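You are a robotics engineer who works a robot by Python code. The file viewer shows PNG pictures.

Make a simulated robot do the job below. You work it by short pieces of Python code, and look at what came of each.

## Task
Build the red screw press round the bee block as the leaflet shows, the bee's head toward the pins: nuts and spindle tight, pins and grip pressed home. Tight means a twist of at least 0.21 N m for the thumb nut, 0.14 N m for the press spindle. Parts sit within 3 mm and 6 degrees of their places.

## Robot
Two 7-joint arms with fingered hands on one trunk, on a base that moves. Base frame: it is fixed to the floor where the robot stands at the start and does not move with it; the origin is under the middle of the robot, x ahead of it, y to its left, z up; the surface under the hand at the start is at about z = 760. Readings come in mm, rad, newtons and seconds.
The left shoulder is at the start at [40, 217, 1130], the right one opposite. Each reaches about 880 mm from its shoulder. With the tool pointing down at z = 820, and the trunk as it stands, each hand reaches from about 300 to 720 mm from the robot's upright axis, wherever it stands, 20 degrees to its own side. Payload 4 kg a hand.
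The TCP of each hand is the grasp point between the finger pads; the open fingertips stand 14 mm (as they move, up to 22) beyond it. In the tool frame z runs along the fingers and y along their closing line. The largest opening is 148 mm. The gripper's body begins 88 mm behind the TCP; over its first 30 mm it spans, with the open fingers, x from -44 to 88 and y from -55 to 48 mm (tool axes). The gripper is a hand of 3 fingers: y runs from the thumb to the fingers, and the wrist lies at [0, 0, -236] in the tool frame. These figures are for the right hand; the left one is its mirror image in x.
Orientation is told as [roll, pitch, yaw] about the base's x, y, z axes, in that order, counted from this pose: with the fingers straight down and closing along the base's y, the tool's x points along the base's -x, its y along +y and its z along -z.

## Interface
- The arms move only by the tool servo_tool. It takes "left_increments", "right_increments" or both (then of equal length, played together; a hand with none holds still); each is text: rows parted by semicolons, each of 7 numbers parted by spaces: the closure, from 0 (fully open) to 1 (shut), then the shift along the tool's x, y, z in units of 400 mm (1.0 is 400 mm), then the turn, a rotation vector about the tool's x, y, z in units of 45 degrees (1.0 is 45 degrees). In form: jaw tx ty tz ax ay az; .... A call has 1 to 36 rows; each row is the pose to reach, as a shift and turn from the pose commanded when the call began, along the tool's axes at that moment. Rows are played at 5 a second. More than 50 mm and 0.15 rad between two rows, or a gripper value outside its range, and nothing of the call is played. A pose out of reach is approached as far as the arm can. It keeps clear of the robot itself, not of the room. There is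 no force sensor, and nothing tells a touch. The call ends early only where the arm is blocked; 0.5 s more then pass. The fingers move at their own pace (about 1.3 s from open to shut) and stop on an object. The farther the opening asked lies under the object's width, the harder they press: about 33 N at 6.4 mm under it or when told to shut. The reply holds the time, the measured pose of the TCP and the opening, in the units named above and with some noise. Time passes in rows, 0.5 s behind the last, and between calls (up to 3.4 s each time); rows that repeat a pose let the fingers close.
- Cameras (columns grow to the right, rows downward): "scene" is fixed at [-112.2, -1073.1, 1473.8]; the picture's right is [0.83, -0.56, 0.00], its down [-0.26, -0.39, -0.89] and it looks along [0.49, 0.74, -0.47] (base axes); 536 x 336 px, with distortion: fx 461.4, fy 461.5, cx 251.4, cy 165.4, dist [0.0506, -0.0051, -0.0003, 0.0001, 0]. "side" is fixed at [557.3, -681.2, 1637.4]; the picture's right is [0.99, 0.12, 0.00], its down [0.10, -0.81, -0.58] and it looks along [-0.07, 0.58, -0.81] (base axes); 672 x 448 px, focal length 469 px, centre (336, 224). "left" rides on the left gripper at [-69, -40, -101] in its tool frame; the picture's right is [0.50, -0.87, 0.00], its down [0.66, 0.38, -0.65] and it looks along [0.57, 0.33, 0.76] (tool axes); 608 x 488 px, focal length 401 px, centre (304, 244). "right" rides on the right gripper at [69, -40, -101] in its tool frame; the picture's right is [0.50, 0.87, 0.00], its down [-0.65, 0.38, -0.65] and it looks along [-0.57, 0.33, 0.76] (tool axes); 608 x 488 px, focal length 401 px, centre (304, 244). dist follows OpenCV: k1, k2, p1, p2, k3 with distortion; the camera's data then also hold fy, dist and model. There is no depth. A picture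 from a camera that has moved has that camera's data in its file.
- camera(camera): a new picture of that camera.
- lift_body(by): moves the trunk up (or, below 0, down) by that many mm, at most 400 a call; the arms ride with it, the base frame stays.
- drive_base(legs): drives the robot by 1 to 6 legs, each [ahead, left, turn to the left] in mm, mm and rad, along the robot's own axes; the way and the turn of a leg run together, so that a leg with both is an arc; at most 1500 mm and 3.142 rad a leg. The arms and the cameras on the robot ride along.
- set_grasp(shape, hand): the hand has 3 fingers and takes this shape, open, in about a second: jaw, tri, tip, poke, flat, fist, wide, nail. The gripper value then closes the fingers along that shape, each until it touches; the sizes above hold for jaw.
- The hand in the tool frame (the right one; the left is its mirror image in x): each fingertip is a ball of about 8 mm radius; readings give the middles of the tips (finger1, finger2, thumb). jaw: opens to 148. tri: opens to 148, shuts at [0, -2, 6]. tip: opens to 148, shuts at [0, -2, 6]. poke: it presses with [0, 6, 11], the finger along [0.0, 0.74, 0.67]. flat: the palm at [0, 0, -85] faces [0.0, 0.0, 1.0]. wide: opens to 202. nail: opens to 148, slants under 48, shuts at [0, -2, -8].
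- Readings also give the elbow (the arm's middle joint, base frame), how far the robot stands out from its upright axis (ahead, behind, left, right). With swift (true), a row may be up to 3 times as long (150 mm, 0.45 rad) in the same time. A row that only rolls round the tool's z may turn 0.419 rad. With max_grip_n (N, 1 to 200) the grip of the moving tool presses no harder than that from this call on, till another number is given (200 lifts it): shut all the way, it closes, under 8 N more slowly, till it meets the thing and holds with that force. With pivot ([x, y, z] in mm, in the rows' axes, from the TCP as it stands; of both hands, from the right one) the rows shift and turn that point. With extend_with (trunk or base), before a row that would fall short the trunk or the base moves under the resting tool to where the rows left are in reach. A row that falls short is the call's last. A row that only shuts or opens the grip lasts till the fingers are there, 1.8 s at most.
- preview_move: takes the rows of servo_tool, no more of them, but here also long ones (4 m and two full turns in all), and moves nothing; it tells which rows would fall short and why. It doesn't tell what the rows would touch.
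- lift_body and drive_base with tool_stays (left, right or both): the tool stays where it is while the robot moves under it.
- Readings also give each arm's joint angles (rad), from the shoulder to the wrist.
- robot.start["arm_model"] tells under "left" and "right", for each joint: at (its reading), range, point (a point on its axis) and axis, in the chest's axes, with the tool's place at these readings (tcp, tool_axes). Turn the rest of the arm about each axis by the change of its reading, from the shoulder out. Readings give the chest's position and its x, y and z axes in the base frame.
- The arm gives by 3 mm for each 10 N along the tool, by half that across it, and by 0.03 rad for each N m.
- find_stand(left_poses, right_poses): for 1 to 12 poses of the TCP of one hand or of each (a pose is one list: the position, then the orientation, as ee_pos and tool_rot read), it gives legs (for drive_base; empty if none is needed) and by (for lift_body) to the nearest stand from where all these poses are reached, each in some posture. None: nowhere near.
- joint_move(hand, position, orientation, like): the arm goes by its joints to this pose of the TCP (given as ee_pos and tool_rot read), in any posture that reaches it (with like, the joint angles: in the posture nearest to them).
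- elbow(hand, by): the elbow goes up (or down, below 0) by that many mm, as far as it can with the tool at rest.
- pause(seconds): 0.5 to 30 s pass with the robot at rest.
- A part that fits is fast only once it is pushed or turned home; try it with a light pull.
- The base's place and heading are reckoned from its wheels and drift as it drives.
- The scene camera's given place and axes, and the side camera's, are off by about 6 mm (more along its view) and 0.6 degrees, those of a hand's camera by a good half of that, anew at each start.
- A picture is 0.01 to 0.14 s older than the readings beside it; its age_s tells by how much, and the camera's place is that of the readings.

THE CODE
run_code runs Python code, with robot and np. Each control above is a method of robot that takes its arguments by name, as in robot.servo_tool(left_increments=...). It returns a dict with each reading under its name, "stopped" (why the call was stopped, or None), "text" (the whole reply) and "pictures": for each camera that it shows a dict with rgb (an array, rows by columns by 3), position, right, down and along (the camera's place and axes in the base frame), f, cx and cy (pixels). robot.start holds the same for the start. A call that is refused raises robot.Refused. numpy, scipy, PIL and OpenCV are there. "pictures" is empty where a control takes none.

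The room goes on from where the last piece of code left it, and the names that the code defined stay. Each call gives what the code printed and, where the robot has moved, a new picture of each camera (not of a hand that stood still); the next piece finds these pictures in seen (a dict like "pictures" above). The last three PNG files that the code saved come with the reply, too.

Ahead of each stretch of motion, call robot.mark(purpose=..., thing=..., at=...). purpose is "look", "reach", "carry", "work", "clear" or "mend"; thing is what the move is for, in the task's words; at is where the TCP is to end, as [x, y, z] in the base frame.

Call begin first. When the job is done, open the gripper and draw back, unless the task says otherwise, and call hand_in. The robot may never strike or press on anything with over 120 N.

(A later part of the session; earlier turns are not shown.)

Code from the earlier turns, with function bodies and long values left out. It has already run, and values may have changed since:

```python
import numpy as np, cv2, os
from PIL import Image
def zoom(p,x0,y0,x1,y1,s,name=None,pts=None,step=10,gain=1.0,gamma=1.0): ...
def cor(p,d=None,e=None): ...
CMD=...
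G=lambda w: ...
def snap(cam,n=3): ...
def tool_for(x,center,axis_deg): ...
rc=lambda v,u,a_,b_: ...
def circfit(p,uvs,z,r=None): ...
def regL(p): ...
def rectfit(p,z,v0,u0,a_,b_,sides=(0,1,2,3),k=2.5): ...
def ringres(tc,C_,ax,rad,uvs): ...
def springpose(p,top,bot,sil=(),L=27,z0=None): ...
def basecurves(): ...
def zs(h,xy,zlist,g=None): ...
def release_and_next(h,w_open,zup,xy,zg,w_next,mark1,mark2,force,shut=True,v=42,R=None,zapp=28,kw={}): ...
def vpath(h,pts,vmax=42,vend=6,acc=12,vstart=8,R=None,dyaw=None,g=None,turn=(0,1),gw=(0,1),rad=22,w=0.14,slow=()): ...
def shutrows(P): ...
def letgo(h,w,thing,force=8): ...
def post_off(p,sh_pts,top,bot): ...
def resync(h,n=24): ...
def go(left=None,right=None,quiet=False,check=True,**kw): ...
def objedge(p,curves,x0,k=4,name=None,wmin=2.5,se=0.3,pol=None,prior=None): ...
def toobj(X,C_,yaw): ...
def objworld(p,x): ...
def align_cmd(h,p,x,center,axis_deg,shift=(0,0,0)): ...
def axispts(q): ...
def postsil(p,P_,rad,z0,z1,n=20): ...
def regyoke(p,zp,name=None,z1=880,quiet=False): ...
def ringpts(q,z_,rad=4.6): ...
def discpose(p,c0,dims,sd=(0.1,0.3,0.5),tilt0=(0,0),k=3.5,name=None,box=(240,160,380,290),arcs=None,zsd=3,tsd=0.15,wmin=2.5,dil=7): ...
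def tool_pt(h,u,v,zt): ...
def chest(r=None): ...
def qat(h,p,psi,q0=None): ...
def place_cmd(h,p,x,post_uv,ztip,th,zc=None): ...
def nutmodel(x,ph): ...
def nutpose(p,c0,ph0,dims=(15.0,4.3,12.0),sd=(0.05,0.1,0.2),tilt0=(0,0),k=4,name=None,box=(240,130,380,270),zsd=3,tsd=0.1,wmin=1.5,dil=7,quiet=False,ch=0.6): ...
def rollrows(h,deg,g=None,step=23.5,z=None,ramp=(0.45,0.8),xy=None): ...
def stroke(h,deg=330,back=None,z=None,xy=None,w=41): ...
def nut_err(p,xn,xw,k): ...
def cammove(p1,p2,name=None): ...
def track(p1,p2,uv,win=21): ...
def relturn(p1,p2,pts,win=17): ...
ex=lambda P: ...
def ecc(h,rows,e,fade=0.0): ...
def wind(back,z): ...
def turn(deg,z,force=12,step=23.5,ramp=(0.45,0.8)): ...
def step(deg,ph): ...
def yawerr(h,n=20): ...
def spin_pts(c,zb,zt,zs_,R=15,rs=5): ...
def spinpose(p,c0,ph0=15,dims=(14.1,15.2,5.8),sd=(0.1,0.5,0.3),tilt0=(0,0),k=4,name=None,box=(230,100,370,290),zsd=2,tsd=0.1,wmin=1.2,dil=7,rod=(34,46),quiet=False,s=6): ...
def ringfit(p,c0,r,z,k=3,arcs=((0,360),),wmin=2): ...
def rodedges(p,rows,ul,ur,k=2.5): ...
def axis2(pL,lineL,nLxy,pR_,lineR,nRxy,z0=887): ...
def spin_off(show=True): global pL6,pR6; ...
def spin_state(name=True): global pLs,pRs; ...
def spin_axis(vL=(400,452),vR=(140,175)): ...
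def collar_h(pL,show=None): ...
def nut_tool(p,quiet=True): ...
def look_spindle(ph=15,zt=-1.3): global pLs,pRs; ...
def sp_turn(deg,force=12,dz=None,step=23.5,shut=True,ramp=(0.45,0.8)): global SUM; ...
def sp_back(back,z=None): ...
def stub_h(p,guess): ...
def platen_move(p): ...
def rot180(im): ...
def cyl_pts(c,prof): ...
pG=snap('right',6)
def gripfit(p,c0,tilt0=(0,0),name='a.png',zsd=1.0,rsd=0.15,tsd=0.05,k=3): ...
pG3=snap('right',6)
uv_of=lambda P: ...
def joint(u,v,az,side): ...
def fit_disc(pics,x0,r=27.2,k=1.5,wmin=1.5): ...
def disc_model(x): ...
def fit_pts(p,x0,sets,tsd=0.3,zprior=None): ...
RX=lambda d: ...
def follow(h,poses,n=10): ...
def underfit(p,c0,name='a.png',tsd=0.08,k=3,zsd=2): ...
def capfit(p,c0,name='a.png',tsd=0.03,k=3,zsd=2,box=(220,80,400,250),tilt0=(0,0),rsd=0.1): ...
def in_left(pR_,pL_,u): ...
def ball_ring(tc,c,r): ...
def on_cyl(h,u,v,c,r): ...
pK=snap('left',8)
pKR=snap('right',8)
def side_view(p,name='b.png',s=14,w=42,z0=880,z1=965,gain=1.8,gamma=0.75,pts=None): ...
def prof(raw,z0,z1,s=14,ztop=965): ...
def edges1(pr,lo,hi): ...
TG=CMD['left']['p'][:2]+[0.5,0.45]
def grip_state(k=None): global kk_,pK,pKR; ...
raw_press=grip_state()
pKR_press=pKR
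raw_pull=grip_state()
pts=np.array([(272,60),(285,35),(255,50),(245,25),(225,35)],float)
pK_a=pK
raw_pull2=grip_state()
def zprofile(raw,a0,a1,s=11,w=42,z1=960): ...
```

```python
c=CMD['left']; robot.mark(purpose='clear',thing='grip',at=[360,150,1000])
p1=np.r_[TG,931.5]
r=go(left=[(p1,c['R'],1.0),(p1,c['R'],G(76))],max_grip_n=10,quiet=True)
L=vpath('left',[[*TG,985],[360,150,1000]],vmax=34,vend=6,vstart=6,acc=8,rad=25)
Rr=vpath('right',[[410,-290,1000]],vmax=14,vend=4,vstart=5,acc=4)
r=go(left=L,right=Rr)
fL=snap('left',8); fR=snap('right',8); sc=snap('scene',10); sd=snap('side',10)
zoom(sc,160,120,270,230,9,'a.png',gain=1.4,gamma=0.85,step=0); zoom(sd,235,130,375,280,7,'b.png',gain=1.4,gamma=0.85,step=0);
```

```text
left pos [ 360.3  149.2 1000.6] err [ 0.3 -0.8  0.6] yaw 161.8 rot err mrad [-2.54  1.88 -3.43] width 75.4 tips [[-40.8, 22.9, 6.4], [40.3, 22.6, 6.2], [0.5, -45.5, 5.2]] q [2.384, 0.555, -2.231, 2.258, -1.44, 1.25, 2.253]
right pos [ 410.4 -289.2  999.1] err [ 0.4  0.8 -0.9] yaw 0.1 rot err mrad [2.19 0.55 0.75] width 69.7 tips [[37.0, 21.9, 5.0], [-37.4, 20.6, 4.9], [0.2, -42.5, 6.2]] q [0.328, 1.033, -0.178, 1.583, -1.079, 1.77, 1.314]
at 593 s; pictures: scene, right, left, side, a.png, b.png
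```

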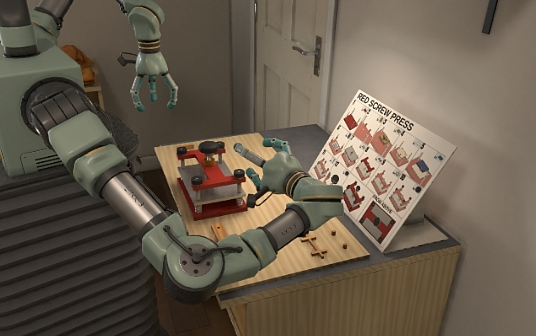

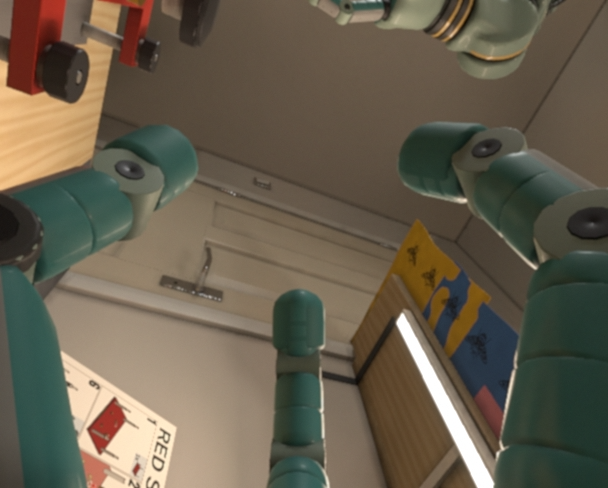

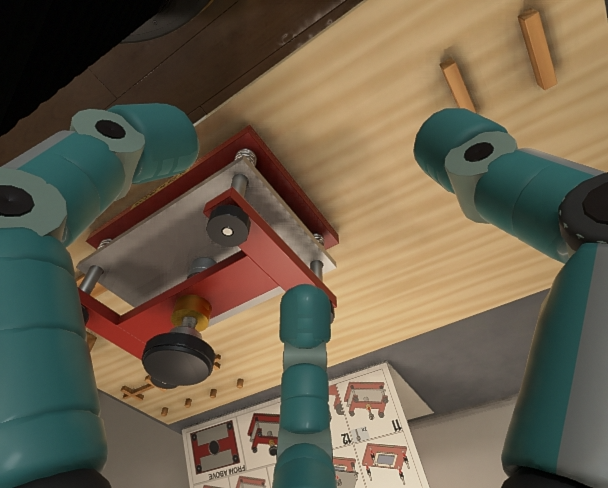

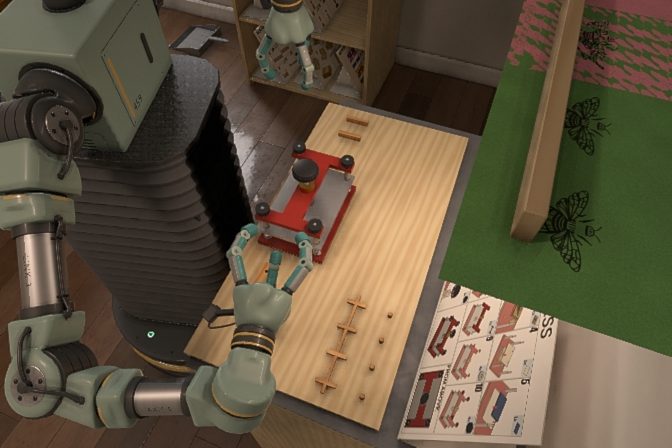

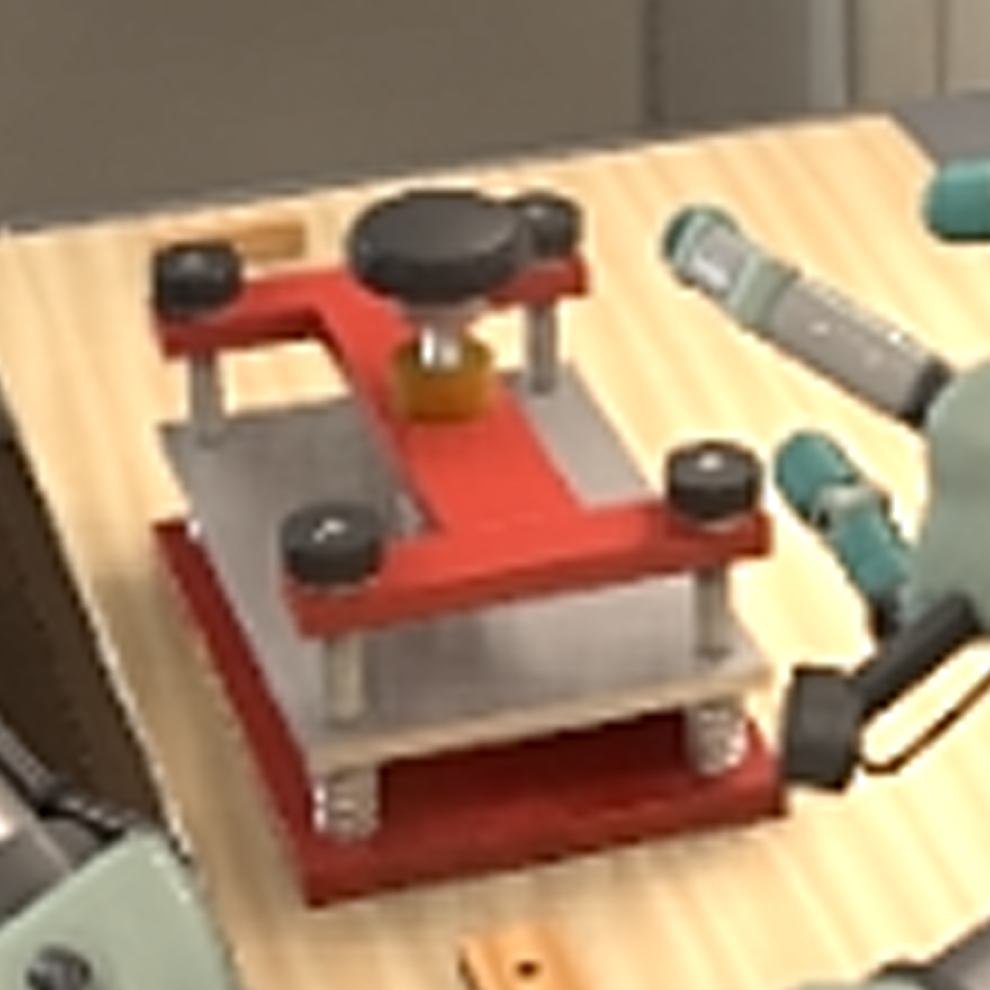

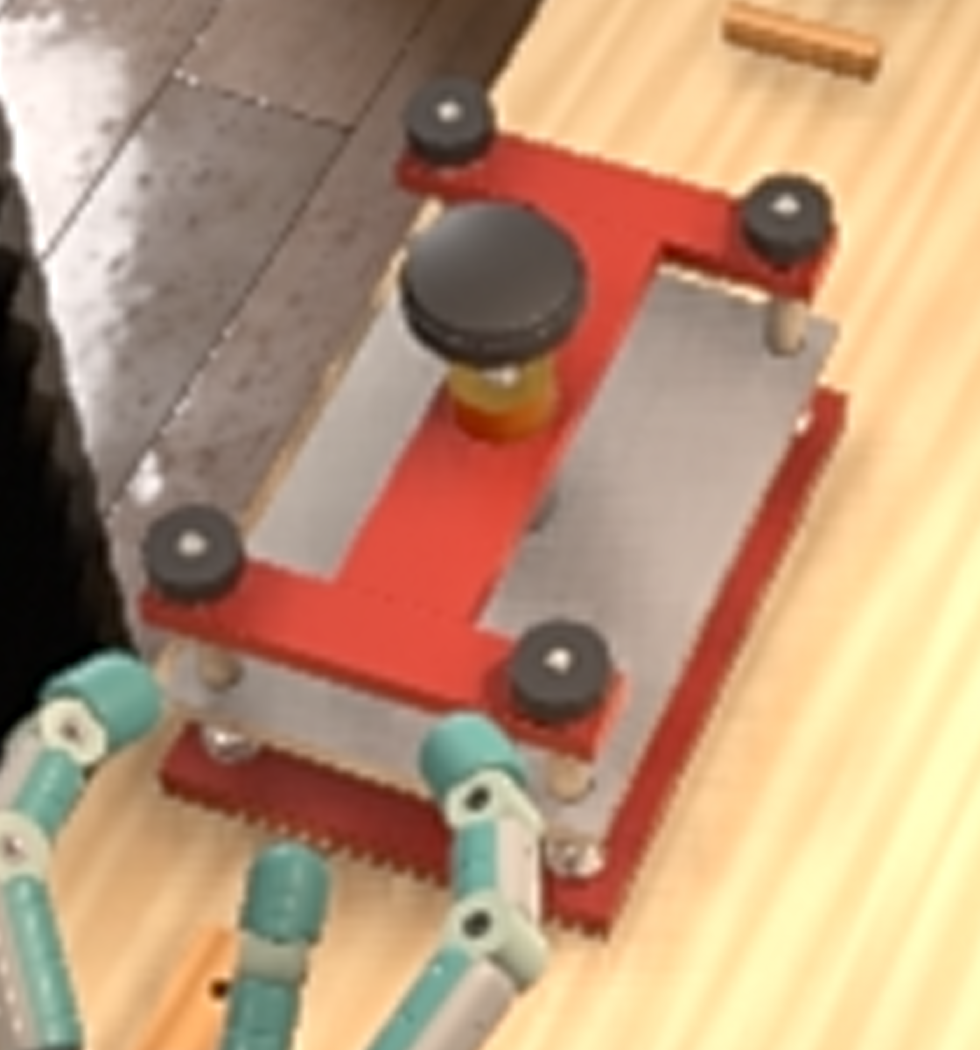

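```python
ims=[]
for p,box in ((pG,(320,395,500,488)),(pG3,(320,380,500,473))):
    ims.append(rot180(zoom(p,*box,6,None,step=0,gain=3.2,gamma=0.75)))
Image.fromarray(np.vstack(ims)).save('a.png')
Image.fromarray(rot180(zoom(pK_a,320,345,500,470,7,None,step=0,gain=1.15))).save('b.png')
Image.fromarray(rot180(zoom(fL,70,110,350,400,3.6,None,step=0,gain=1.4,gamma=0.85))).save('c.png')
for nm,p in (('pG',pG),('pG3',pG3)): print(nm,cor(p)['position'])
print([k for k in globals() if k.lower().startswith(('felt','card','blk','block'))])
```

```text
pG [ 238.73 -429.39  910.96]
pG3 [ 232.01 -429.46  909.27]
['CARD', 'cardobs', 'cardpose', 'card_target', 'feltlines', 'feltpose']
at 593 s; pictures: a.png, b.png, c.png
```

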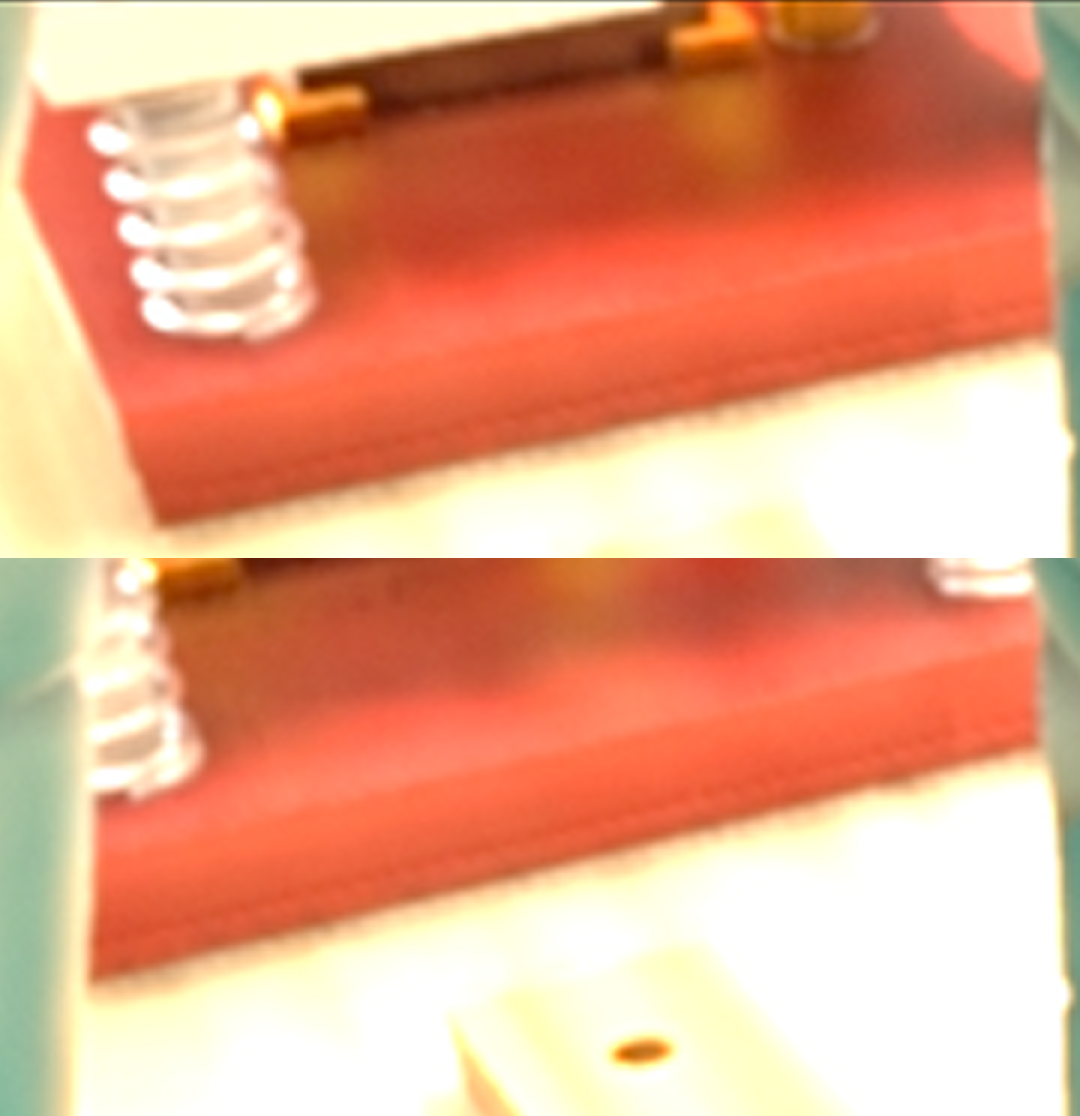

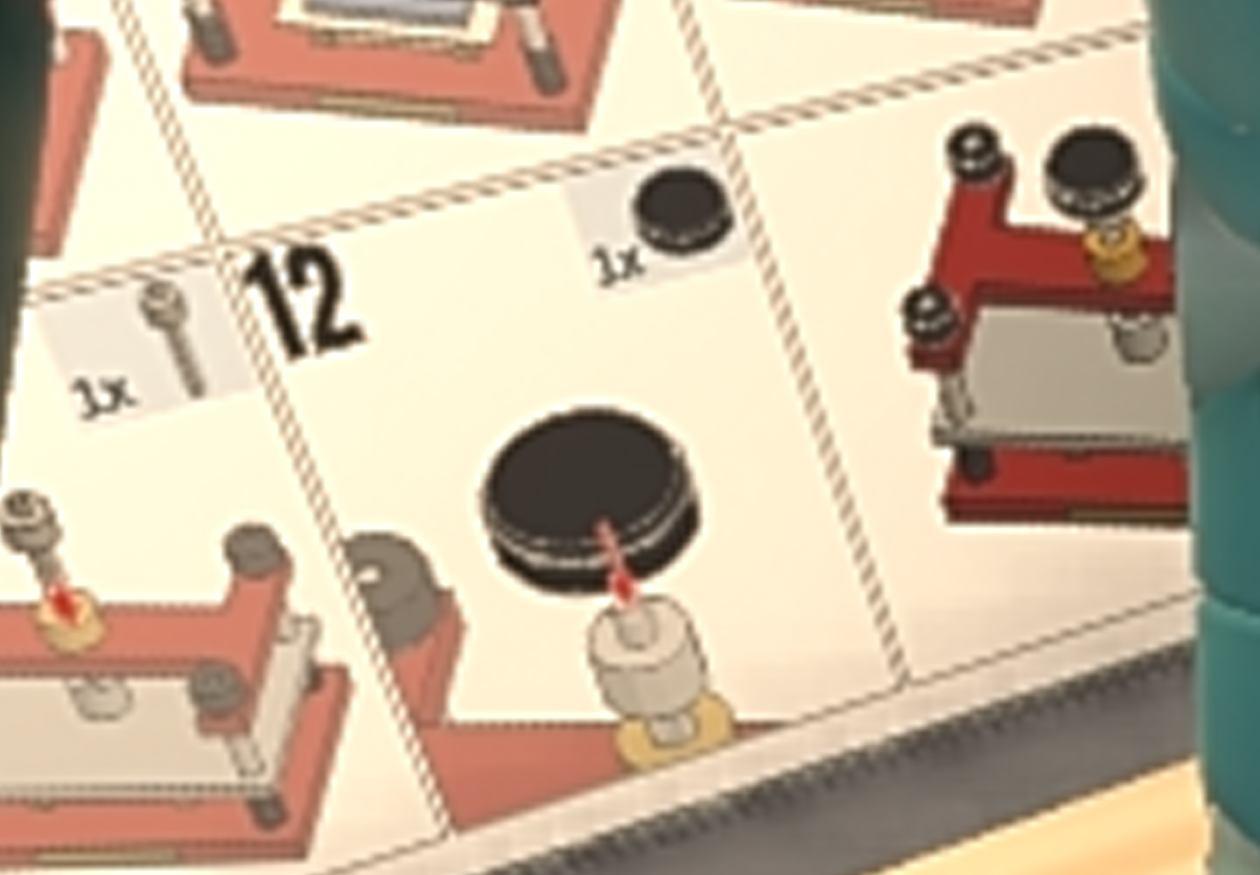

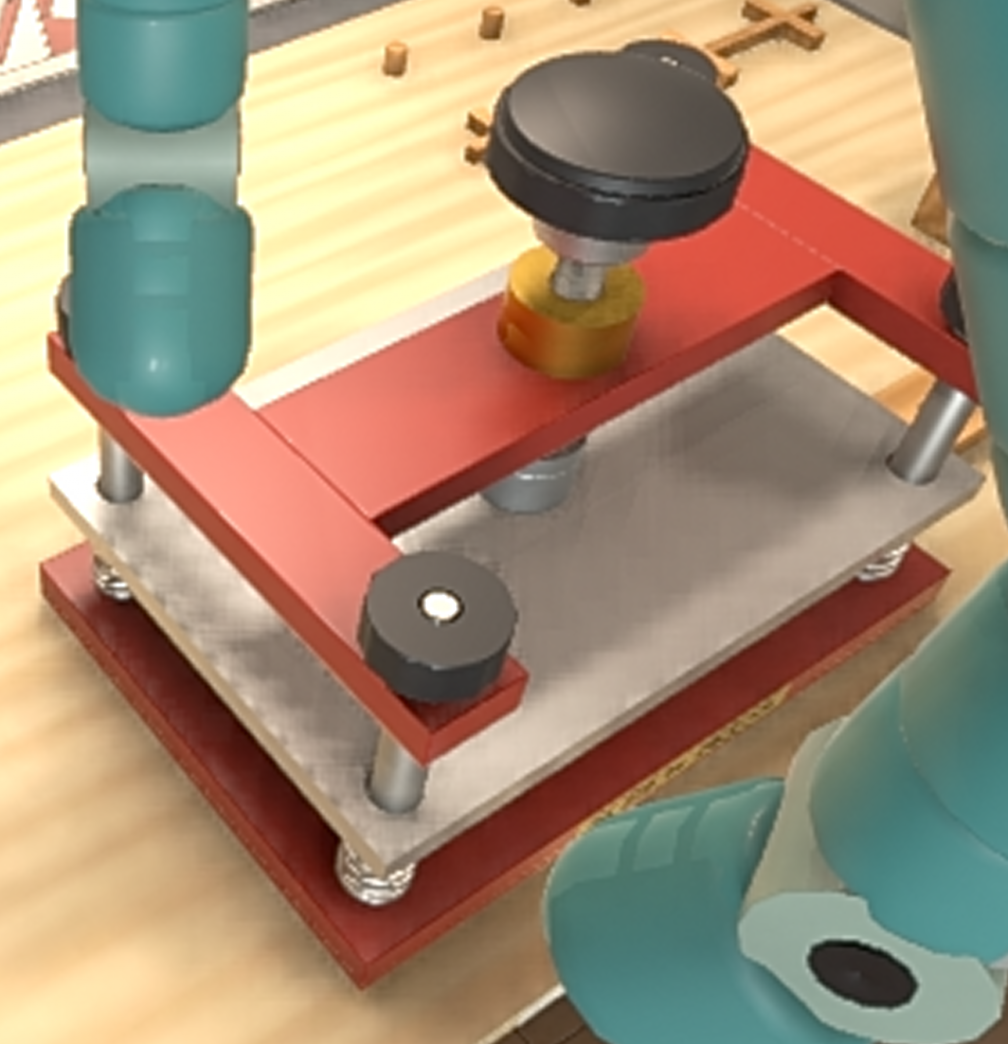

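Request:
hand_in()

```text
Handed in.
```

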